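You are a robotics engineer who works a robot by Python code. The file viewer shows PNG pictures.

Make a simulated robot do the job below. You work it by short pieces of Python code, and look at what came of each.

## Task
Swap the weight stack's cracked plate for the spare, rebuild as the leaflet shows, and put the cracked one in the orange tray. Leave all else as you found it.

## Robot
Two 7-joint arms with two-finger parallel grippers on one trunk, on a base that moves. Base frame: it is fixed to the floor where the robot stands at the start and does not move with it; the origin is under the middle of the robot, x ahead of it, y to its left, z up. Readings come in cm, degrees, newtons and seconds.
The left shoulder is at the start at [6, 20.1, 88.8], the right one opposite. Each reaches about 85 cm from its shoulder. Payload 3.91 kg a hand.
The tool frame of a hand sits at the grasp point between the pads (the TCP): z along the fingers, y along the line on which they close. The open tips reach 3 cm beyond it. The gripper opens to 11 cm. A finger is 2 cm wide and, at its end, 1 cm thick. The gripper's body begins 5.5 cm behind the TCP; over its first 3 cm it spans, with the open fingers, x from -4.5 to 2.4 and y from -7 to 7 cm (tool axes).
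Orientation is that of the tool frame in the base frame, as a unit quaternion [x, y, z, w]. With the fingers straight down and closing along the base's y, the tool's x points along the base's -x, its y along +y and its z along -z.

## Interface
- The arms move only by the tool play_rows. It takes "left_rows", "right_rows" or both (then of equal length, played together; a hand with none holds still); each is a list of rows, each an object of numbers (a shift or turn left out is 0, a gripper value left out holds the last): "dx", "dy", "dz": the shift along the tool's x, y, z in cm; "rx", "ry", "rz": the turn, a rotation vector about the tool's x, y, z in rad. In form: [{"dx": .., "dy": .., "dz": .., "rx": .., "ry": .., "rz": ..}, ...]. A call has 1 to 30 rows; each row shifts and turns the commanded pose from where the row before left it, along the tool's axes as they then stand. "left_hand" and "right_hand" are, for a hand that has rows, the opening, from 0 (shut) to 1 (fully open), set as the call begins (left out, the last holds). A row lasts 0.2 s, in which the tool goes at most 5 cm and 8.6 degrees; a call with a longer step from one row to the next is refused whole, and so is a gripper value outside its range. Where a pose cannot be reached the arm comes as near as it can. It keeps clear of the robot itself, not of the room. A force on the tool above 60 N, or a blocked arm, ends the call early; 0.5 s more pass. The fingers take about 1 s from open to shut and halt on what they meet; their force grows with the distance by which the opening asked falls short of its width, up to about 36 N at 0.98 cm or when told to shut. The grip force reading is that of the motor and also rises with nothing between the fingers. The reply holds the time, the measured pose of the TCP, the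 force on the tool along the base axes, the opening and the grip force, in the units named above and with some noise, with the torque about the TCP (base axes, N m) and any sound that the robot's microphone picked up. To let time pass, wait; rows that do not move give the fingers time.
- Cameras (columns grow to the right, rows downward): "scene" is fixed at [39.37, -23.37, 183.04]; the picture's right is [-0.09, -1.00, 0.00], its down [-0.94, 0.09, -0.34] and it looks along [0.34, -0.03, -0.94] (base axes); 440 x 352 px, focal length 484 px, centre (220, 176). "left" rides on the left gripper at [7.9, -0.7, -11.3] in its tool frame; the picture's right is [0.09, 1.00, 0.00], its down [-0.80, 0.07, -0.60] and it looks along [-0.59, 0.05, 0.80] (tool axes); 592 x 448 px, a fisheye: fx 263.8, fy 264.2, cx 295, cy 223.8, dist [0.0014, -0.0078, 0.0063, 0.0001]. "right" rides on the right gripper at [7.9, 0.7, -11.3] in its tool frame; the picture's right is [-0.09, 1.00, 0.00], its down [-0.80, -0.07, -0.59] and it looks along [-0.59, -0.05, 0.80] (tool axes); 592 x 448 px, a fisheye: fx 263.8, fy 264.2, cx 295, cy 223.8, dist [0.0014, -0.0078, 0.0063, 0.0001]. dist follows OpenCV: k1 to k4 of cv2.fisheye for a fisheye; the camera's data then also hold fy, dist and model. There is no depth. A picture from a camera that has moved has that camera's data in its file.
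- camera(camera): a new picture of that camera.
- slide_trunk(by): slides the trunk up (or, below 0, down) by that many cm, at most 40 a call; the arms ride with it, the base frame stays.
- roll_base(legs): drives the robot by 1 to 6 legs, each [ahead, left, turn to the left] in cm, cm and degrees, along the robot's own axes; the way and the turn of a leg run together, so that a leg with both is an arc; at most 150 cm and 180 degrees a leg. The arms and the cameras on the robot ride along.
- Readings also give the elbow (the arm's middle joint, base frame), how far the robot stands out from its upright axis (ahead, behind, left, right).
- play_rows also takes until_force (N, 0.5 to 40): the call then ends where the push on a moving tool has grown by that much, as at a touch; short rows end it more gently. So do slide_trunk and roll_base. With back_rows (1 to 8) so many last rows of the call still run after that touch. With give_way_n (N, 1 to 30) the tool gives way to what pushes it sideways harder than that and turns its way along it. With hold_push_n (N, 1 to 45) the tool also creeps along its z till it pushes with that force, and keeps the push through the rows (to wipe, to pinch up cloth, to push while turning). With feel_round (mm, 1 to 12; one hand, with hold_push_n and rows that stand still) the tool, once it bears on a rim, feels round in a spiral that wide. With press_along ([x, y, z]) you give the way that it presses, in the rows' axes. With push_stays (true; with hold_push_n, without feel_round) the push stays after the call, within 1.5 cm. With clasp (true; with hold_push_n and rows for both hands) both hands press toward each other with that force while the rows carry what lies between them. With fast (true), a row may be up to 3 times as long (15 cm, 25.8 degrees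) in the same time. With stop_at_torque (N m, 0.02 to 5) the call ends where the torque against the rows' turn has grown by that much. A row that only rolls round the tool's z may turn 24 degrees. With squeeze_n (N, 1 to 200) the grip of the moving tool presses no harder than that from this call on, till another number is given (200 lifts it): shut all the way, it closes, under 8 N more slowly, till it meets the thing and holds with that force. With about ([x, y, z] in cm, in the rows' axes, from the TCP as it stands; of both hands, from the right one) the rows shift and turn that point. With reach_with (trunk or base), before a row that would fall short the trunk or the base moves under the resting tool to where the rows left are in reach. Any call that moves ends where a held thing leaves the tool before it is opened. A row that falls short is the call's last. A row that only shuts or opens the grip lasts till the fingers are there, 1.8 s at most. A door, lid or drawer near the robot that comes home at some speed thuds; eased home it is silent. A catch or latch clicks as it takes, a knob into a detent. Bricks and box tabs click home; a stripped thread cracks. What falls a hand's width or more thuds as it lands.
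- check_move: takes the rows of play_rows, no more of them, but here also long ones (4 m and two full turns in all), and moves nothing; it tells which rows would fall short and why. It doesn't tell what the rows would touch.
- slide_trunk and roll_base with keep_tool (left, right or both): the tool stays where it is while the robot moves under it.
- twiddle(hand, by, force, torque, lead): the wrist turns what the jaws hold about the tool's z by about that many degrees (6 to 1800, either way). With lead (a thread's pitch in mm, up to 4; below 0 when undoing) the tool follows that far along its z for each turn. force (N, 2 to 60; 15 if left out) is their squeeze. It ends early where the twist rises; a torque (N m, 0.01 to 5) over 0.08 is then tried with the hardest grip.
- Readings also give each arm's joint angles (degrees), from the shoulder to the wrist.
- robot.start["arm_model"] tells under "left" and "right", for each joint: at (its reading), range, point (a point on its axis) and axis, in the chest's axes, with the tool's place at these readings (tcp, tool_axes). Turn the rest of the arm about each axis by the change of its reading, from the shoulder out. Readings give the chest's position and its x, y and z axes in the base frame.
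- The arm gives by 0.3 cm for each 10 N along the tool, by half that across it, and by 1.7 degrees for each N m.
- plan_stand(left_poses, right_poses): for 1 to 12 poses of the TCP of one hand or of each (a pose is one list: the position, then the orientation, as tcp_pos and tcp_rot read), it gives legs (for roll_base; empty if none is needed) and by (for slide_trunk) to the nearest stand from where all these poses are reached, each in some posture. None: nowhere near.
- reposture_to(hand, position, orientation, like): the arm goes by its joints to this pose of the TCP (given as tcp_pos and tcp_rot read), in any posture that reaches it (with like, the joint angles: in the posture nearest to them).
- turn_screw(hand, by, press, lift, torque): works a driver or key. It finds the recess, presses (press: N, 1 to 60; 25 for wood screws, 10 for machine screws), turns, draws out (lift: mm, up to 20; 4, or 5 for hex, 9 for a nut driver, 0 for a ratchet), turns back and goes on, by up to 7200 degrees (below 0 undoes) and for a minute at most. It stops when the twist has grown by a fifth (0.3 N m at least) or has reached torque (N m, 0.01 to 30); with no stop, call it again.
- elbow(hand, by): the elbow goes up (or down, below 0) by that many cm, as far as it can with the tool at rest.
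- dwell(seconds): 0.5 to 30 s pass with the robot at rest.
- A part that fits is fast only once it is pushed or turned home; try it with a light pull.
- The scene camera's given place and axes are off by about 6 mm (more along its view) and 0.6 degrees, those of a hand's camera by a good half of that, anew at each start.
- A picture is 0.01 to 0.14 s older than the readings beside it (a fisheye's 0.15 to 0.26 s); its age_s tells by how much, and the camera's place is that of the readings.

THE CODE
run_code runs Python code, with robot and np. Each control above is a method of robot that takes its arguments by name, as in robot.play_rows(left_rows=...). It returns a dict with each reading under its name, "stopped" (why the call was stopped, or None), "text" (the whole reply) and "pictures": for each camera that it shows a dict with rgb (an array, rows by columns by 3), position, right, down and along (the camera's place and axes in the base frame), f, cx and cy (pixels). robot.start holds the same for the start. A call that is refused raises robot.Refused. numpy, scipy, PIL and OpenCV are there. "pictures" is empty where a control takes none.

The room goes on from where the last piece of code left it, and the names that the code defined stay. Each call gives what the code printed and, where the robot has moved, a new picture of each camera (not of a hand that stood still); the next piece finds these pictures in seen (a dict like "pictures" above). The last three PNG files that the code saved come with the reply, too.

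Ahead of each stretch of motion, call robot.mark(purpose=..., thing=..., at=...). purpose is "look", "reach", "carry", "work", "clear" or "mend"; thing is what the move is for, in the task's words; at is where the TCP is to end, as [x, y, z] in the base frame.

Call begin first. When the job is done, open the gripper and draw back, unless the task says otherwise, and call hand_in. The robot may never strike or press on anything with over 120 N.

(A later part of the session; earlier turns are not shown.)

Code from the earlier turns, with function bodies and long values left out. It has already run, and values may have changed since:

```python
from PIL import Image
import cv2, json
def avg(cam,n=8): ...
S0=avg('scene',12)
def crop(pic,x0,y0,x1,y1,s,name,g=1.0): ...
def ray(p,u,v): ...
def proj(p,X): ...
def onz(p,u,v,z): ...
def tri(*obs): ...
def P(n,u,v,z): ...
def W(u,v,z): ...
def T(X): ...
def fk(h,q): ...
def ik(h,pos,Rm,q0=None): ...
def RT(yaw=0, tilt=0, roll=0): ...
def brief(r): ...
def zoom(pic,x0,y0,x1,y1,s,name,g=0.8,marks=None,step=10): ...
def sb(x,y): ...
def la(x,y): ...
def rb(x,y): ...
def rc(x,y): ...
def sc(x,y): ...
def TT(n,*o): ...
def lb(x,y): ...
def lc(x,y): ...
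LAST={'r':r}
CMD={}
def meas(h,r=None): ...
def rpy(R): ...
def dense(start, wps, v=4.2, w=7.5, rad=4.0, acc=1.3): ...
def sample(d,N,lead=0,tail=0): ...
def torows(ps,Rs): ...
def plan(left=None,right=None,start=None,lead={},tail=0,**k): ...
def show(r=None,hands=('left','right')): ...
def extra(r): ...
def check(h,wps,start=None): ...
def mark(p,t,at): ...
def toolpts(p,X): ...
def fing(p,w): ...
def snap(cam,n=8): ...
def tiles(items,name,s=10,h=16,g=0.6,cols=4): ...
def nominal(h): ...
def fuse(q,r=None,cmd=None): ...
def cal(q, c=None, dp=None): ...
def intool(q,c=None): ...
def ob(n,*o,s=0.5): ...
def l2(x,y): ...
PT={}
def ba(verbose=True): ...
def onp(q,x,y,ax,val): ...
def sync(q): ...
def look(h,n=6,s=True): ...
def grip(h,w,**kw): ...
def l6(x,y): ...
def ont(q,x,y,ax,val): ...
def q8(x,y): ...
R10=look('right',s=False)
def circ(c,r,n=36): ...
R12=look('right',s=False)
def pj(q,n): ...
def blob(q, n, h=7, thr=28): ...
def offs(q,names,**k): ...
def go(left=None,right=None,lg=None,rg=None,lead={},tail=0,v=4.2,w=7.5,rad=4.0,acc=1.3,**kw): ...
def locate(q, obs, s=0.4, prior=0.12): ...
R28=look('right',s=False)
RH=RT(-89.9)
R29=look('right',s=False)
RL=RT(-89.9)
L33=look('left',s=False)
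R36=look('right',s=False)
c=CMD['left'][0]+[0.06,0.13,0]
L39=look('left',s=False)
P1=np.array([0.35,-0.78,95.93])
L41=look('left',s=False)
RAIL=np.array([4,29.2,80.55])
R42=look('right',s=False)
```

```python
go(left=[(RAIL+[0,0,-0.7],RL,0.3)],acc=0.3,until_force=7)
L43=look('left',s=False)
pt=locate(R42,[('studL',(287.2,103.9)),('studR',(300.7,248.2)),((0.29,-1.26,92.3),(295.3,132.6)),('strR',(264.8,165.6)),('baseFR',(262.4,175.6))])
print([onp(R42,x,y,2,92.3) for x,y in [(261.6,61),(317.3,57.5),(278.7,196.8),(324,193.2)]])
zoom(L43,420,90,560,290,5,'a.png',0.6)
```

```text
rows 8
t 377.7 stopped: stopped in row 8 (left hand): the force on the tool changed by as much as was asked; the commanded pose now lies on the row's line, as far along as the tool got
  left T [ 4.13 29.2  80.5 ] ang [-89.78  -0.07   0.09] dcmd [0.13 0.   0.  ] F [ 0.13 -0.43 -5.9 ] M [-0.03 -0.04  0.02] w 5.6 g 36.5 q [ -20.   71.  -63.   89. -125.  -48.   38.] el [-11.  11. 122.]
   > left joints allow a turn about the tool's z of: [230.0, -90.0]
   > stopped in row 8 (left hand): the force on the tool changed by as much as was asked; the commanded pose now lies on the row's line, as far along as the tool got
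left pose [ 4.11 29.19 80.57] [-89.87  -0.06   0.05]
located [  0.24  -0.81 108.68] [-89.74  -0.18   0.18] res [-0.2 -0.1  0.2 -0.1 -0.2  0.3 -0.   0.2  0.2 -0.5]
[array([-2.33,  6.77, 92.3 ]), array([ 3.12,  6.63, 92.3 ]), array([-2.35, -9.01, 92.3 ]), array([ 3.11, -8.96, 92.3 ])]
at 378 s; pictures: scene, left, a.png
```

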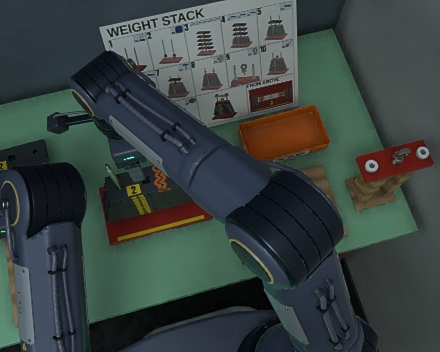

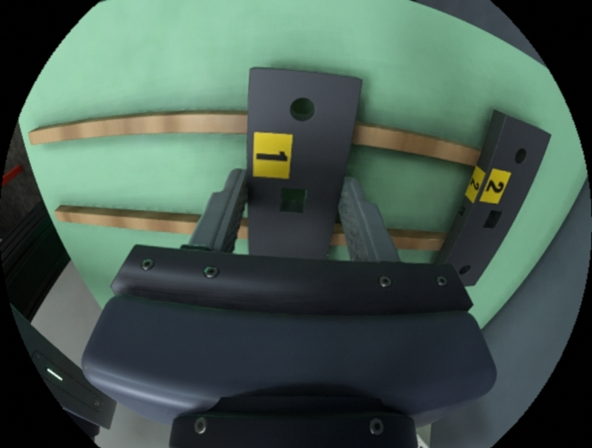

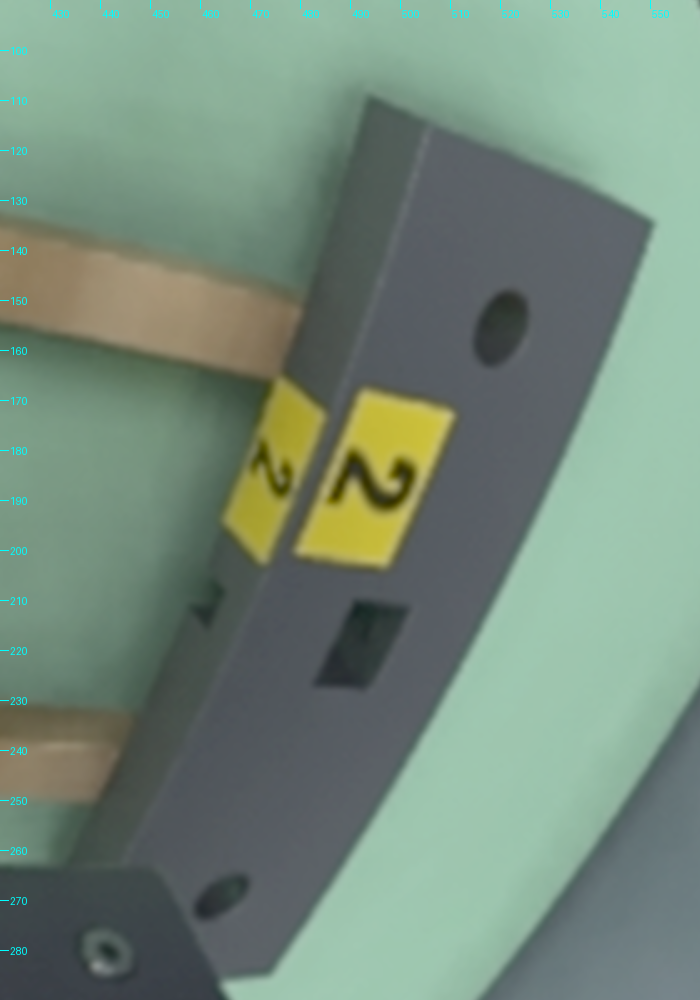

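```python
RAIL=CMD['left'][0].copy()
mark('clear','plate 1',RAIL+[0,0,4])
grip('left',7.6)
L44=look('left',s=False)
mark('reach','cracked plate',(0.38,-0.75,94.5))
go(left=[(RAIL+[0,0,5],RL,1.5)],right=[((0.45,-0.82,106),RH,1.5,1),((0.45,-0.82,100.5),RH,1.5)])
go(right=[((0.45,-0.82,94.45),RH,2.0)],until_force=8)
R45=look('right',s=False)
zoom(R45,200,40,390,270,4,'a.png',0.6)
print([ont(R45,x,y,2,2.2) for x,y in [(280,110)]])
```

```text
t 378.9 stopped: None
  left T [ 4.11 29.19 80.52] ang [-89.87  -0.07   0.09] dcmd [ 0.11 -0.01  0.02] F [ 0.46 -0.89 -0.6 ] M [-0.01  0.01  0.05] w 7.59 g 0.0 q [ -20.   71.  -63.   89. -126.  -48.   38.] el [-11.  11. 122.]
   > left joints allow a turn about the tool's z of: [230.0, -90.0]
left pose [ 4.08 29.19 80.59] [-89.91  -0.07   0.05]
rows 7
t 380.7 stopped: None
  left T [ 3.95 29.16 85.67] ang [-89.87  -0.07   0.09] dcmd [-0.05 -0.04  0.17] F [ 0.02 -0.51  0.1 ] M [ 0.01 -0.   -0.04] w 7.59 g 0.0 q [ -24.   66.  -67.   90. -129.  -53.   40.] el [-12.  10. 125.]
  right T [  0.22  -0.91 100.65] ang [-89.78  -0.15   0.17] dcmd [-0.23 -0.09  0.15] F [ 0.05 -0.31  0.1 ] M [ 0.02 -0.02  0.01] w 7.8 g 0.2 q [-48.  46. -25.  85.   0.  62. 118.] el [-24. -14. 136.]
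   > left joints allow a turn about the tool's z of: [230.0, -140.0]
   > right joints allow a turn about the tool's z of: [80.0, -330.0]
rows 5
t 383.4 stopped: None
  right T [ 0.28 -0.7  94.42] ang [-89.78  -0.15   0.17] dcmd [-0.17  0.12 -0.03] F [-0.11  1.13 -0.5 ] M [0.01 0.01 0.  ] w 7.8 g 0.0 q [-46.  52. -24.  88.   2.  52. 117.] el [-22. -12. 134.]
   > right joints allow a turn about the tool's z of: [90.0, -330.0]
right pose [ 0.28 -0.67 94.48] [-89.79  -0.13   0.16]
[array([ 5.07, -0.19,  2.2 ])]
at 383 s; pictures: scene, right, left, a.png
```

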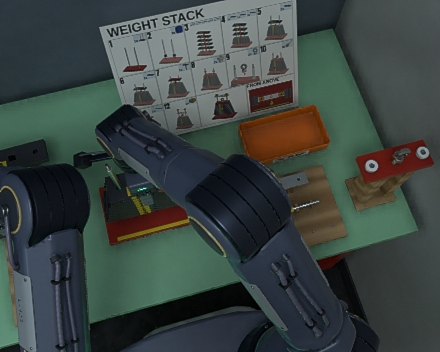

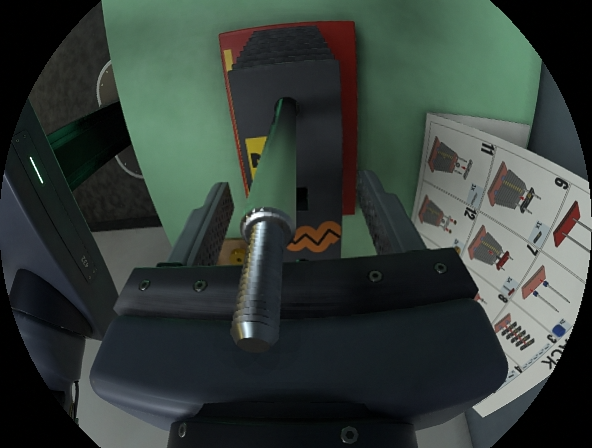

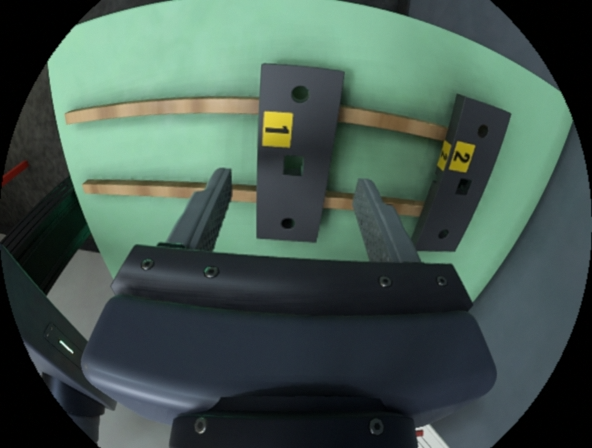

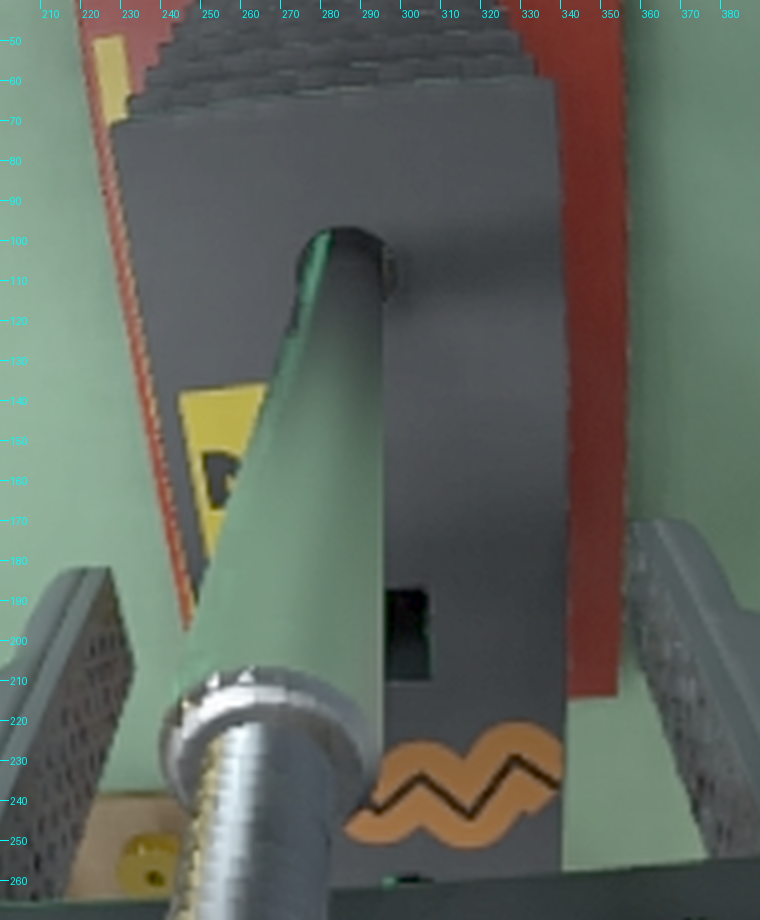

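```python
grip('right',0)
P2=CMD['right'][0].copy()
mark('carry','cracked plate',(8.2,-34.2,80))
go(right=[(P2+[0,0,15.2],RH,2.0)],acc=0.5,until_force=14)
R46=look('right',s=False)
zoom(R36,320,55,410,190,7,'a.png',0.7); zoom(R28,10,0,230,290,3.4,'b.png',0.7)
```

```text
t 384.6 stopped: None
  right T [ 0.28 -0.73 94.47] ang [-89.78  -0.15   0.17] dcmd [-0.17  0.09  0.02] F [0.02 0.1  1.6 ] M [ 0.01 -0.03 -0.01] w 5.58 g 35.5 q [-46.  52. -24.  88.   2.  53. 117.] el [-22. -12. 134.]
   > right joints allow a turn about the tool's z of: [90.0, -330.0]
rows 12
t 391.3 stopped: None
  right T [  0.35  -0.78 109.77] ang [-89.78  -0.15   0.17] dcmd [-0.1   0.04  0.12] F [ 0.08 -0.72 -8.1 ] M [ 0.03  0.01 -0.01] w 5.58 g 36.7 q [-50.  41. -26.  76.  -0.  76. 119.] el [-26. -16. 138.]
   > right joints allow a turn about the tool's z of: [90.0, -320.0]
right pose [  0.35  -0.75 109.81] [-89.81  -0.2    0.21]
at 391 s; pictures: scene, right, a.png, b.png
```

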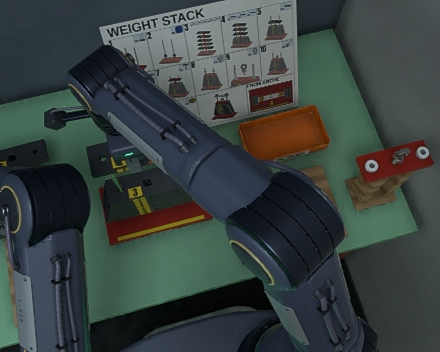

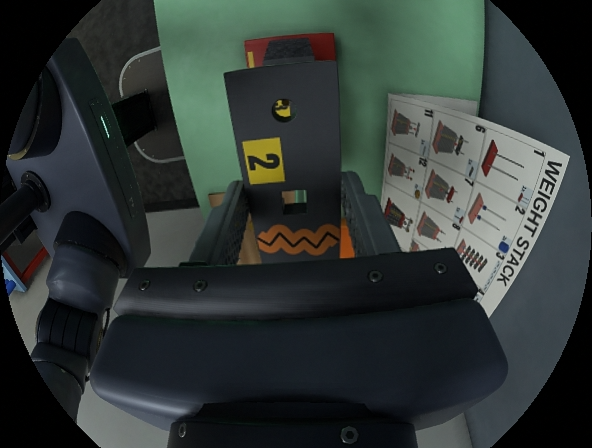

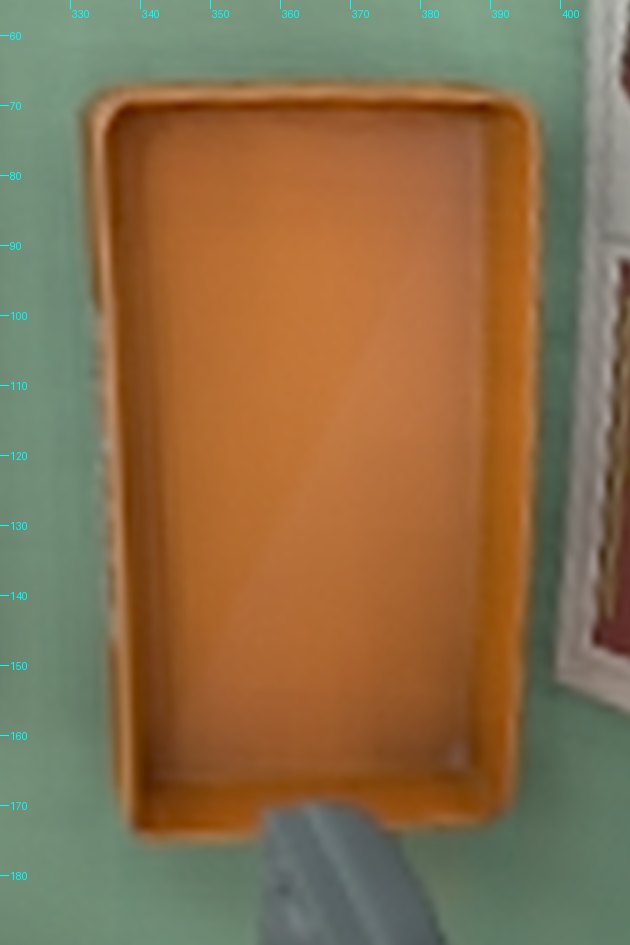

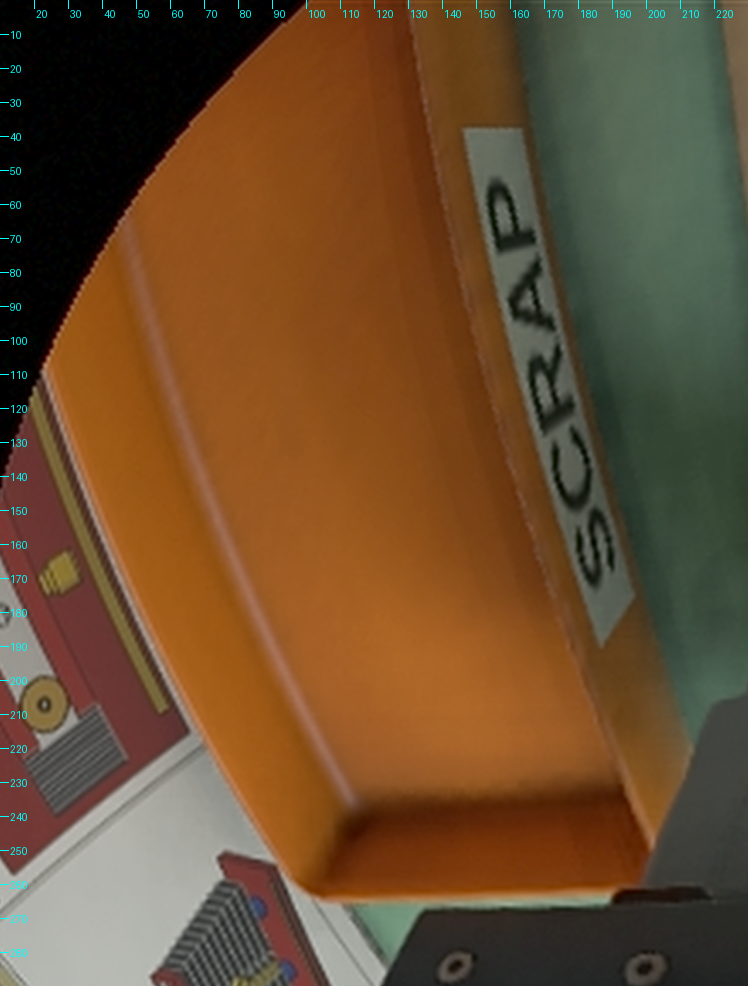

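```python
def tr(*o): return tri(*[(cal(x[0]),x[1],x[2]) for x in o])
print('BL rim',tr((R36,395.3,70),(R28,102,262),(L33,347,230)))
for z in (79,79.5): print(z,[onp(R36,x,y,2,z) for x,y in [(335,90),(396,90),(337.7,160),(393.8,160),(365,68.5),(350,174)]])
print('floor',[onp(R36,x,y,2,76.3) for x,y in [(388.5,90),(387.5,160),(365,166),(365,70.7)]])
print('leaflet corner',tr((R29,390,92),(L33,391,104),(R10,336,177.3)),tr((R29,576,157),(L33,562,195)),tr((R36,540,224),(S0,296,-8)))
print('spare',tr((L43,520,155.6),(R12,111,34)) if False else '', [onp(L43,x,y,2,78.25) for x,y in [(520,155.6),(464.2,269),(492,218.8),(506,114.8),(550.6,134.5),(474,284.6)]])
q=np.array(LAST['r']['left_joint angles']); ch=T(LAST['r']['chest position'])
for p in [(12,29.2,85.5),(19.7,29.2,85.5),(19.7,29.2,80.5),(19.7,29.2,90),(12,22,108),(0.3,-0.8,110),(0.3,-0.8,94.5)]:
    q,e=ik('left',np.array(p)-ch,RL,q); print(p,round(e,2),q.round(0),(fk('left',q)[2][3]+ch).round(0))
```

```text
BL rim (array([ 13.2 , -24.75,  78.94]), array([0.28, 0.13, 0.38]))
79 [array([  2.91, -28.36,  79.  ]), array([ 13.67, -28.3 ,  79.  ]), array([  3.05, -41.36,  79.  ]), array([ 14.04, -41.78,  79.  ]), array([  8.12, -24.66,  79.  ]), array([  5.41, -44.4 ,  79.  ])]
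79.5 [array([  2.85, -28.29,  79.5 ]), array([ 13.48, -28.23,  79.5 ]), array([  2.98, -41.15,  79.5 ]), array([ 13.85, -41.56,  79.5 ]), array([  7.99, -24.63,  79.5 ]), array([  5.31, -44.15,  79.5 ])]
floor [array([ 13.2 , -28.73,  76.3 ]), array([ 13.69, -42.93,  76.3 ]), array([  8.99, -44.09,  76.3 ]), array([  8.78, -25.21,  76.3 ])]
leaflet corner (array([16.26,  0.3 , 76.37]), array([0.13, 0.14, 0.05])) (array([ 27.38,   1.07, 104.35]), array([0.02, 0.02])) (array([ 27.38, -39.56, 104.7 ]), array([0.52, 0.52]))
spare  [array([19.46, 34.27, 78.25]), array([19.73, 23.33, 78.25]), array([19.56, 28.8 , 78.25]), array([16.68, 36.55, 78.25]), array([22.14, 36.69, 78.25]), array([22.53, 21.12, 78.25])]
(12, 29.2, 85.5) 0.0 [ -17.   73.  -67.   69. -131.  -62.   51.] [ -9.  12. 120.]
(19.7, 29.2, 85.5) 0.0 [  -6.   80.  -67.   39. -132.  -74.   64.] [ -7.  16. 115.]
(19.7, 29.2, 80.5) 0.0 [  -4.   85.  -66.   38. -130.  -70.   64.] [ -7.  16. 111.]
(19.7, 29.2, 90) 0.0 [  -8.   77.  -69.   39. -133.  -78.   64.] [ -8.  16. 117.]
(12, 22, 108) 0.0 [ -33.   59.  -78.   60. -141.  -88.   64.] [-16.   8. 130.]
(0.3, -0.8, 110) 0.0 [ -71.   62.  -83.   80. -139.  -87.   85.] [-31.  -4. 132.]
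(0.3, -0.8, 94.5) 0.0 [ -67.   73.  -73.   92. -127.  -67.   77.] [-28.  -7. 127.]
at 391 s; pictures: none, as the robot has not moved
```

```python
RTR=RT(-89); RS=RT(-88.7); TRAY=np.array([8.35,-34.1,79.9]); SP=np.array([19.57,29.3,80.5])
go(right=[(P2+[1,-3,16.6],RH,2.0,2),((8.35,-34.1,111),RTR,4.0,9),((8.35,-34.1,99),RTR,3)],left=[((12,29.25,87),RS),((19.57,29.3,85),RS,2.5)],lead={'left':7},acc=0.9)
R47=look('right',12,s=False); L47=look('left',s=False)
def leaf(q,name,s=26,x0=0,x1=41,y0=0,y1=31,g=1.0):
    # square-on view of the leaflet; x from its left edge, y up from its foot
    A=np.array([16.26,0.3,76.37]); ex=np.array([0.0,-1,0]); ey=np.array([11.1,0.3,28.05]); ey/=np.linalg.norm(ey)
    xs=np.arange(x0,x1,1/s); ys=np.arange(y1,y0,-1/s); X=A+xs[None,:,None]*ex+ys[:,None,None]*ey
    m=proj(cal(q),X.reshape(-1,3)).reshape(len(ys),len(xs),2).astype(np.float32)
    a=cv2.remap(q['rgb'],m[...,0],m[...,1],cv2.INTER_LANCZOS4); Image.fromarray((255*(a/255.)**g).astype(np.uint8)).save(name)
leaf(R47,'a.png',45,14,42,-1,22)
zoom(L47,210,50,380,270,5,'b.png',0.6,proj(cal(L47),[(19.46,34.27,78.25),(19.7,23.3,78.25)]))
```

```text
rows 16
t 395.6 stopped: None
  left T [19.57 29.26 85.18] ang [-89.05   0.09   0.07] dcmd [ 0.   -0.04  0.18] F [-0.28 -0.46  0.2 ] M [ 0.03  0.01 -0.02] w 7.59 g 0.1 q [  -7.   80.  -68.   41. -131.  -73.   64.] el [ -7.  16. 115.]
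  right T [  8.49 -33.98  98.81] ang [-89.3   -0.37   0.44] dcmd [ 0.14  0.12 -0.19] F [-0.41 -0.03 -8.1 ] M [ 0.02 -0.01 -0.01] w 5.58 g 35.9 q [-11.  40. -30.  76.  -0.  64.  77.] el [-19. -28. 134.]
   > left joints allow a turn about the tool's z of: [240.0, -110.0]
   > right joints allow a turn about the tool's z of: [130.0, -280.0]
right pose [  8.52 -33.91  98.87] [-89.25  -0.34   0.4 ]
left pose [19.63 29.31 85.17] [-89.04   0.08   0.09]
at 396 s; pictures: scene, right, left, a.png, b.png
```

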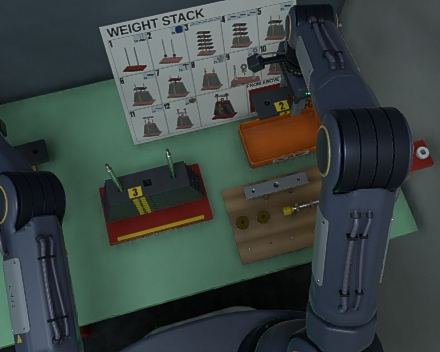

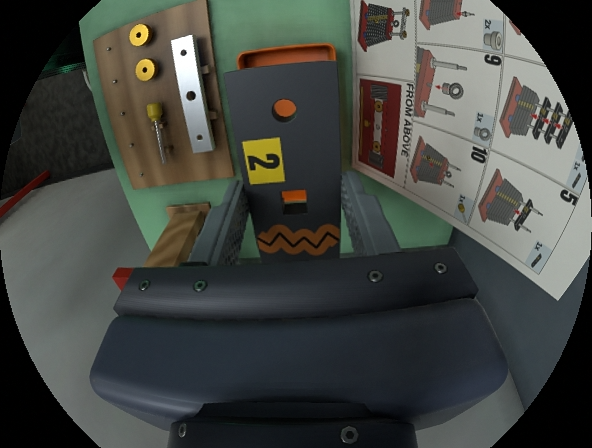

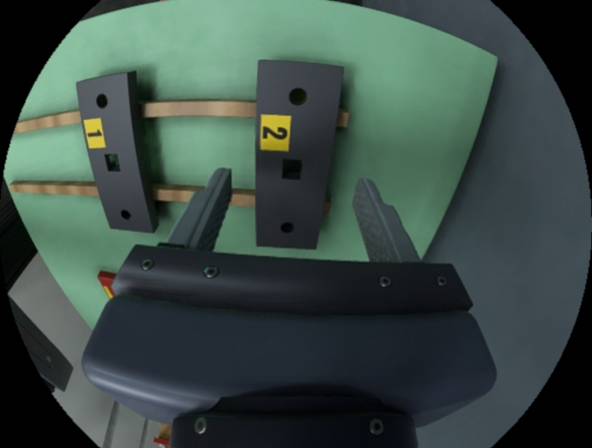

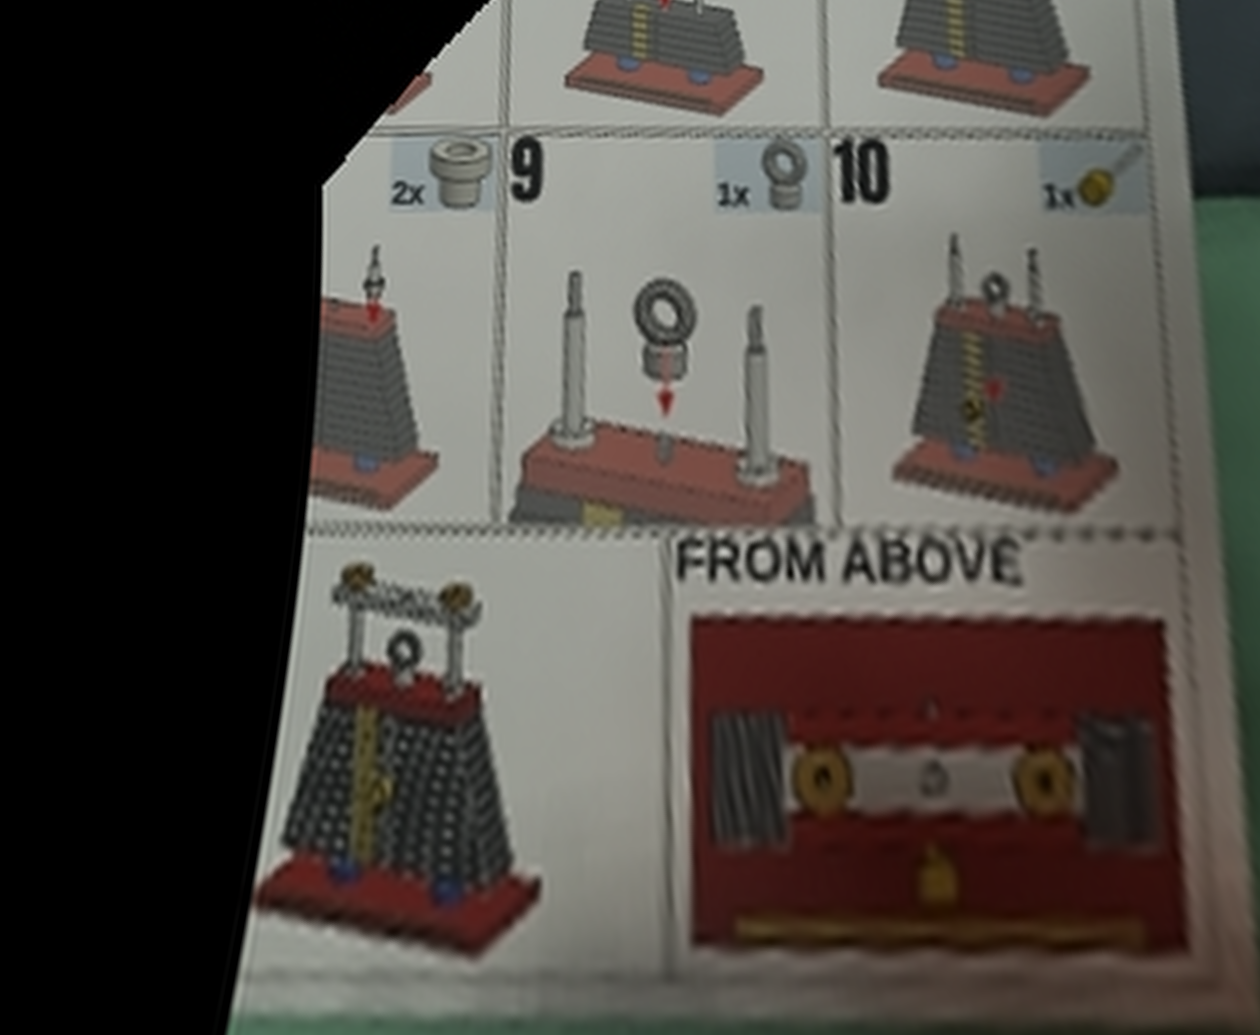

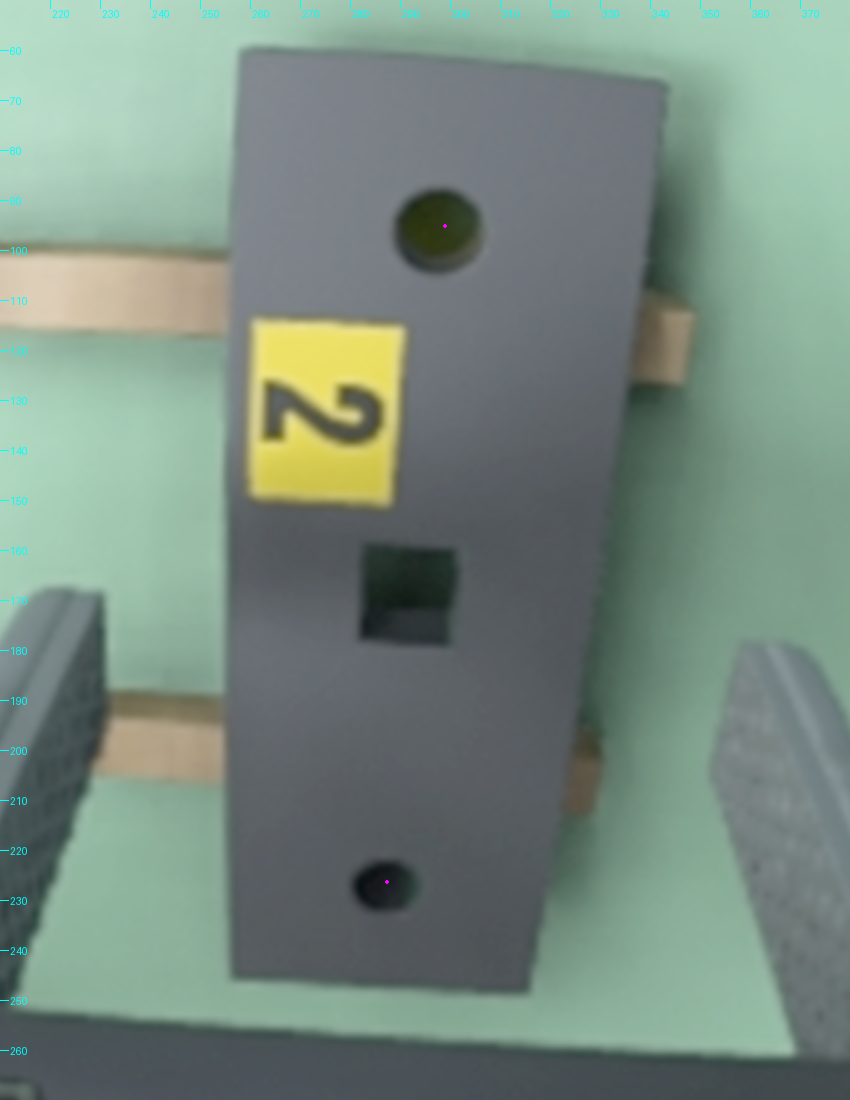

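```python
leaf(R28,'a.png',100,18.5,28,0.5,10); leaf(R47,'b.png',100,18.5,28,0.5,10); leaf(R47,'c.png',110,32,41,10,19.5)
```

```text
at 396 s; pictures: a.png, b.png, c.png
```

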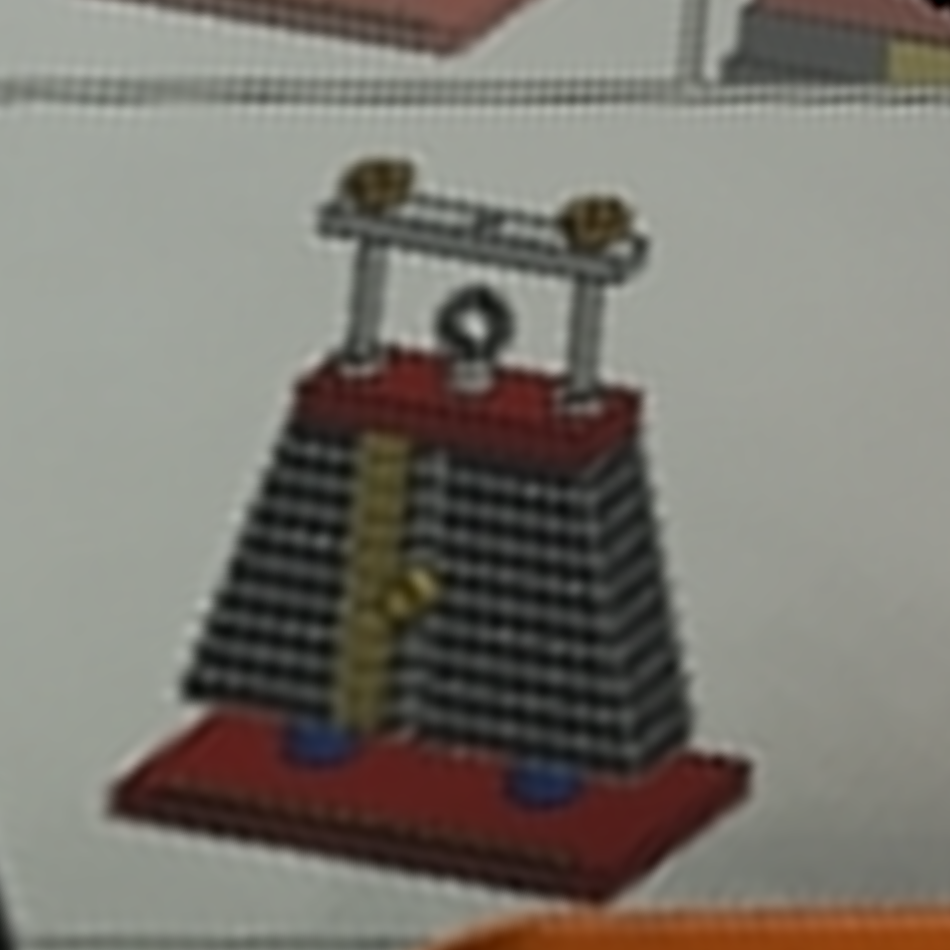

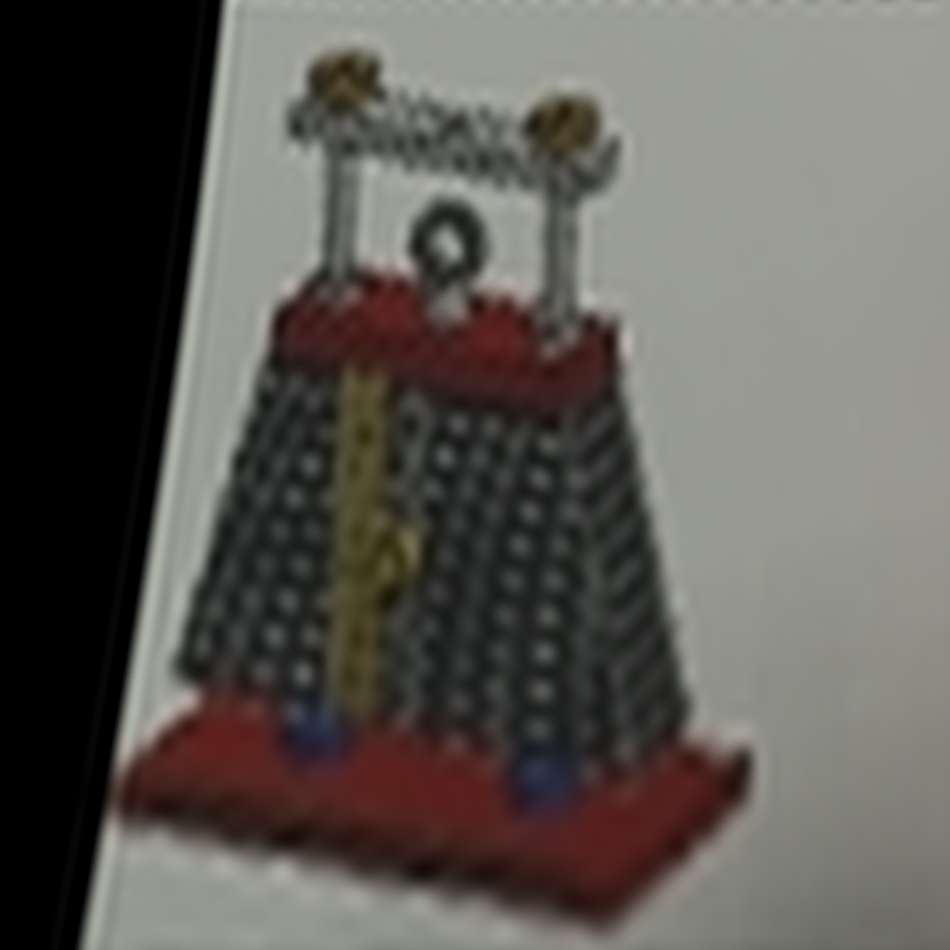

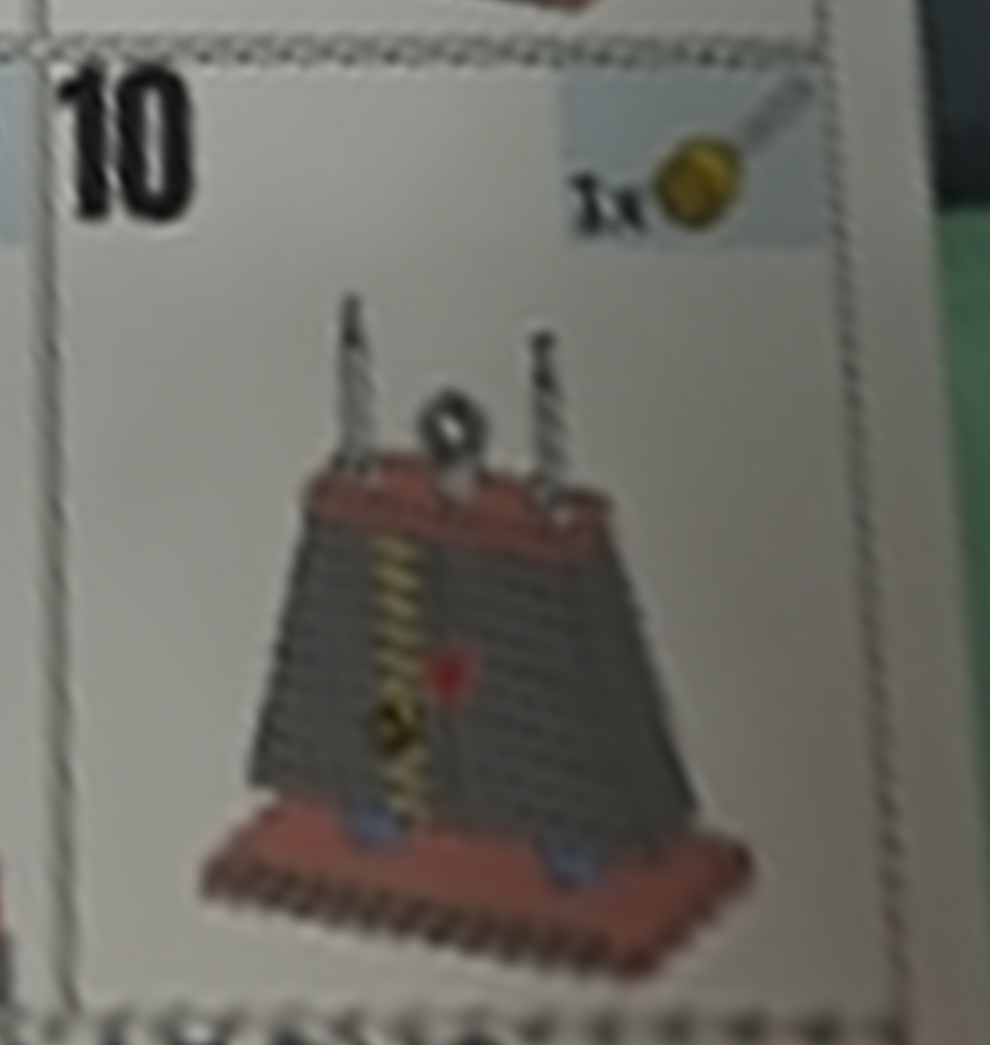

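```python
print([onp(R47,x,y,2,79.2) for x,y in [(239,58),(334,52),(285,44.5)]])
RS=RT(-88.5)
go(right=[((8.28,-34.15,81.2),RTR,3)],left=[((19.5,29.25,80.45),RS,1.5)],lead={'left':3},acc=0.8)
R48=look('right',s=False); L48=look('left',s=False)
zoom(R48,160,0,420,270,3.5,'a.png',0.6); zoom(L48,200,40,390,270,4,'b.png',0.6)
```

```text
[array([  2.95, -25.58,  79.2 ]), array([ 13.4 , -25.81,  79.2 ]), array([  8.14, -24.66,  79.2 ])]
rows 10
t 397.9 stopped: None
  left T [19.63 29.04 80.52] ang [-88.57  -0.09  -0.08] dcmd [ 0.13 -0.21  0.07] F [ 0.34 -0.36  0.2 ] M [ 0.03  0.02 -0.03] w 7.59 g 0.1 q [  -4.   85.  -67.   39. -130.  -70.   64.] el [ -7.  16. 112.]
  right T [  8.   -34.01  81.03] ang [-88.73  -0.29   0.51] dcmd [-0.28  0.14 -0.17] F [ 0.49 -0.08 -7.9 ] M [0.   0.02 0.  ] w 5.58 g 36.2 q [ -1.  58. -26.  79.   4.  42.  73.] el [-12. -29. 125.]
   > left joints allow a turn about the tool's z of: [240.0, -110.0]
   > right joints allow a turn about the tool's z of: [130.0, -280.0]
right pose [  8.08 -33.94  81.09] [-88.74  -0.31   0.48]
left pose [19.67 29.09 80.51] [-88.59  -0.07  -0.02]
at 398 s; pictures: scene, right, left, a.png, b.png
```

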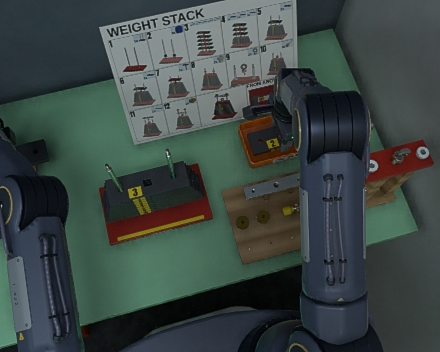

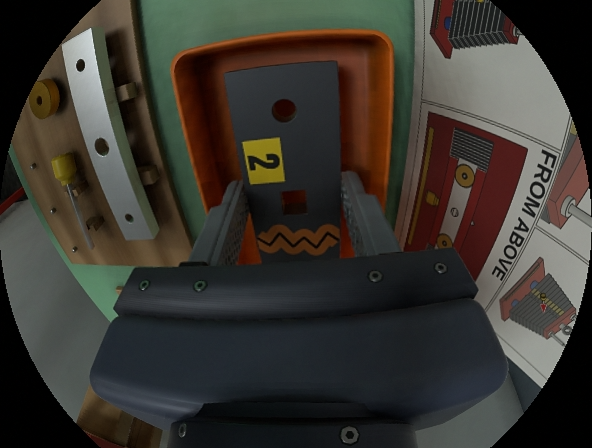

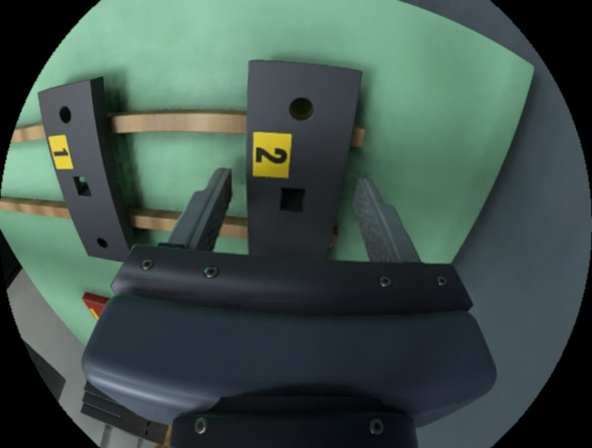

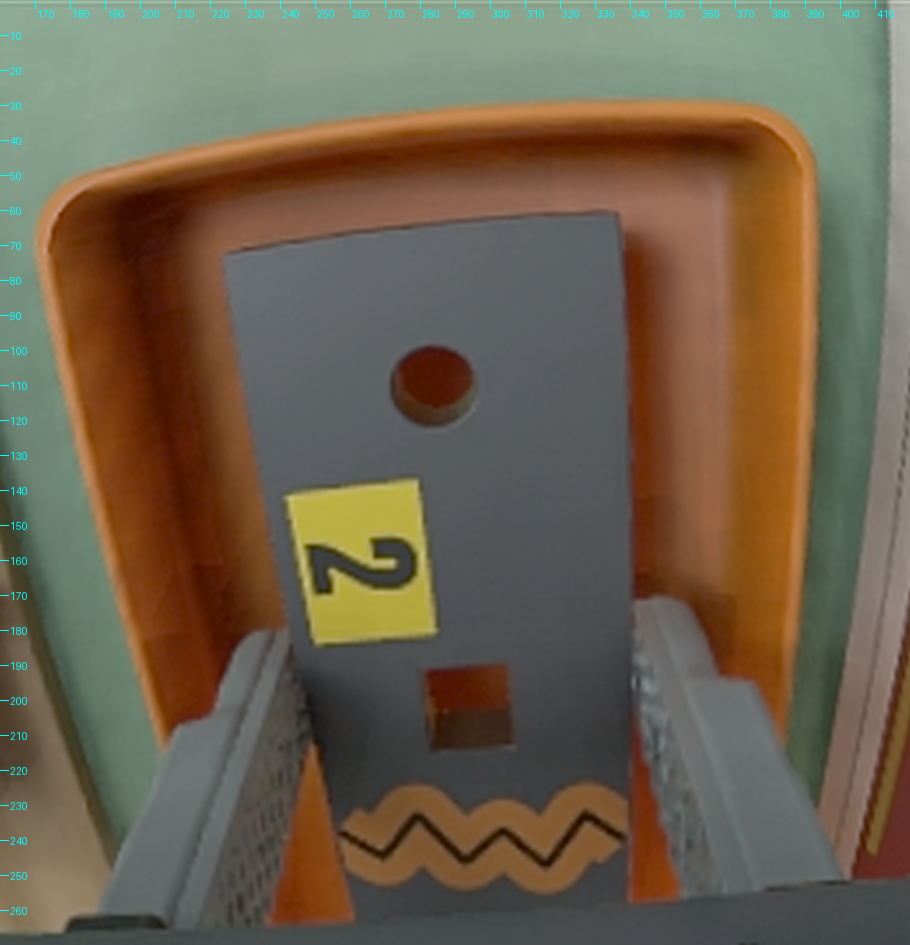

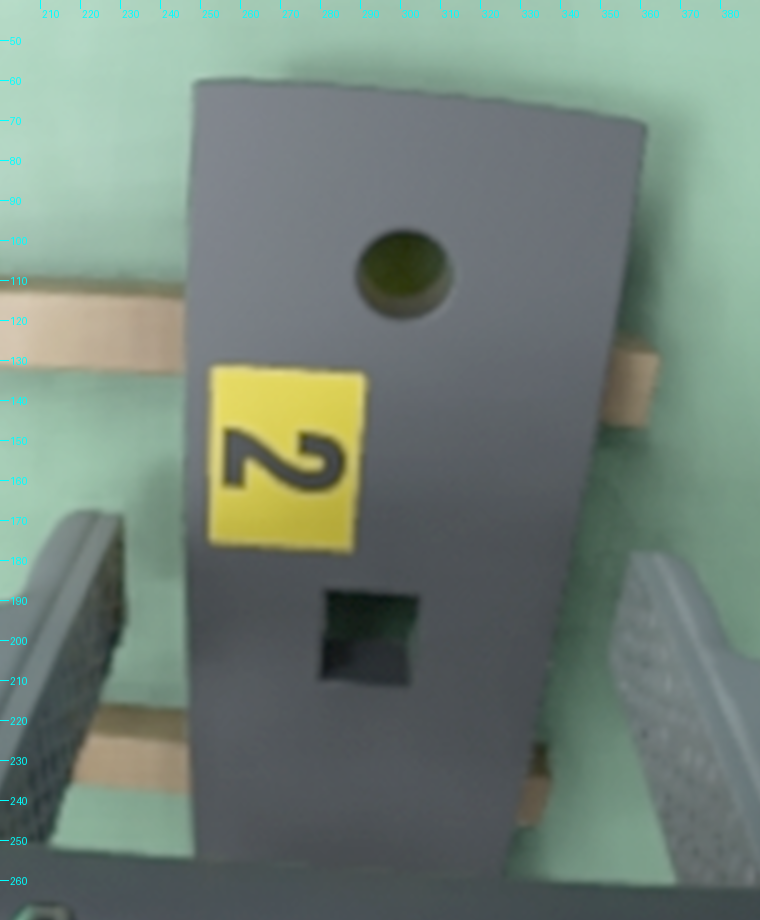

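```python
go(right=[((8.33,-34.15,79.2),RTR,0.3)],acc=0.3,until_force=7)
R49=look('right',s=False)
TRAY=CMD['right'][0].copy()
if LAST['r']['stopped']:
    mark('clear','cracked plate',TRAY+[0,0,10])
    r=robot.play_rows(left_rows=[{}],right_rows=[{}],left_hand=0,right_hand=6.5/11); LAST['r']=r; show(r); extra(r)
    L49=look('left',s=False); zoom(L49,200,40,390,270,4,'b.png',0.6)
leaf(R49,'c.png',110,32,41,10,19.5)
```

```text
rows 8
t 399.9 stopped: stopped in row 8 (right hand): the force on the tool changed by as much as was asked; the commanded pose now lies on the row's line, as far along as the tool got
  right T [  8.37 -33.85  79.87] ang [-88.89  -0.22   0.26] dcmd [0.06 0.3  0.  ] F [-0.17 -0.99 -5.2 ] M [-0.15 -0.1  -0.03] w 5.58 g 36.0 q [ -1.  59. -26.  79.   4.  40.  73.] el [-11. -29. 124.]
   > right joints allow a turn about the tool's z of: [130.0, -280.0]
   > stopped in row 8 (right hand): the force on the tool changed by as much as was asked; the commanded pose now lies on the row's line, as far along as the tool got
right pose [  8.35 -33.82  79.9 ] [-88.83  -0.23   0.32]
t 401.2 stopped: None
  left T [19.45 29.27 80.57] ang [-88.48  -0.09  -0.08] dcmd [-0.05  0.02  0.12] F [-0.1   1.23 -0.7 ] M [ 0.3   0.13 -0.1 ] w 5.58 g 35.6 q [  -4.   84.  -67.   39. -130.  -70.   64.] el [ -7.  16. 112.]
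  right T [  8.37 -33.83  79.89] ang [-88.89  -0.3    0.35] dcmd [0.05 0.32 0.02] F [-0.52  0.49  0.  ] M [-0.01  0.   -0.01] w 6.49 g 0.0 q [ -1.  59. -26.  79.   4.  41.  73.] el [-11. -29. 124.]
   > left joints allow a turn about the tool's z of: [240.0, -110.0]
   > right joints allow a turn about the tool's z of: [130.0, -280.0]
left pose [19.51 29.27 80.6 ] [-88.52  -0.05  -0.05]
at 401 s; pictures: scene, right, left, b.png, c.png
```

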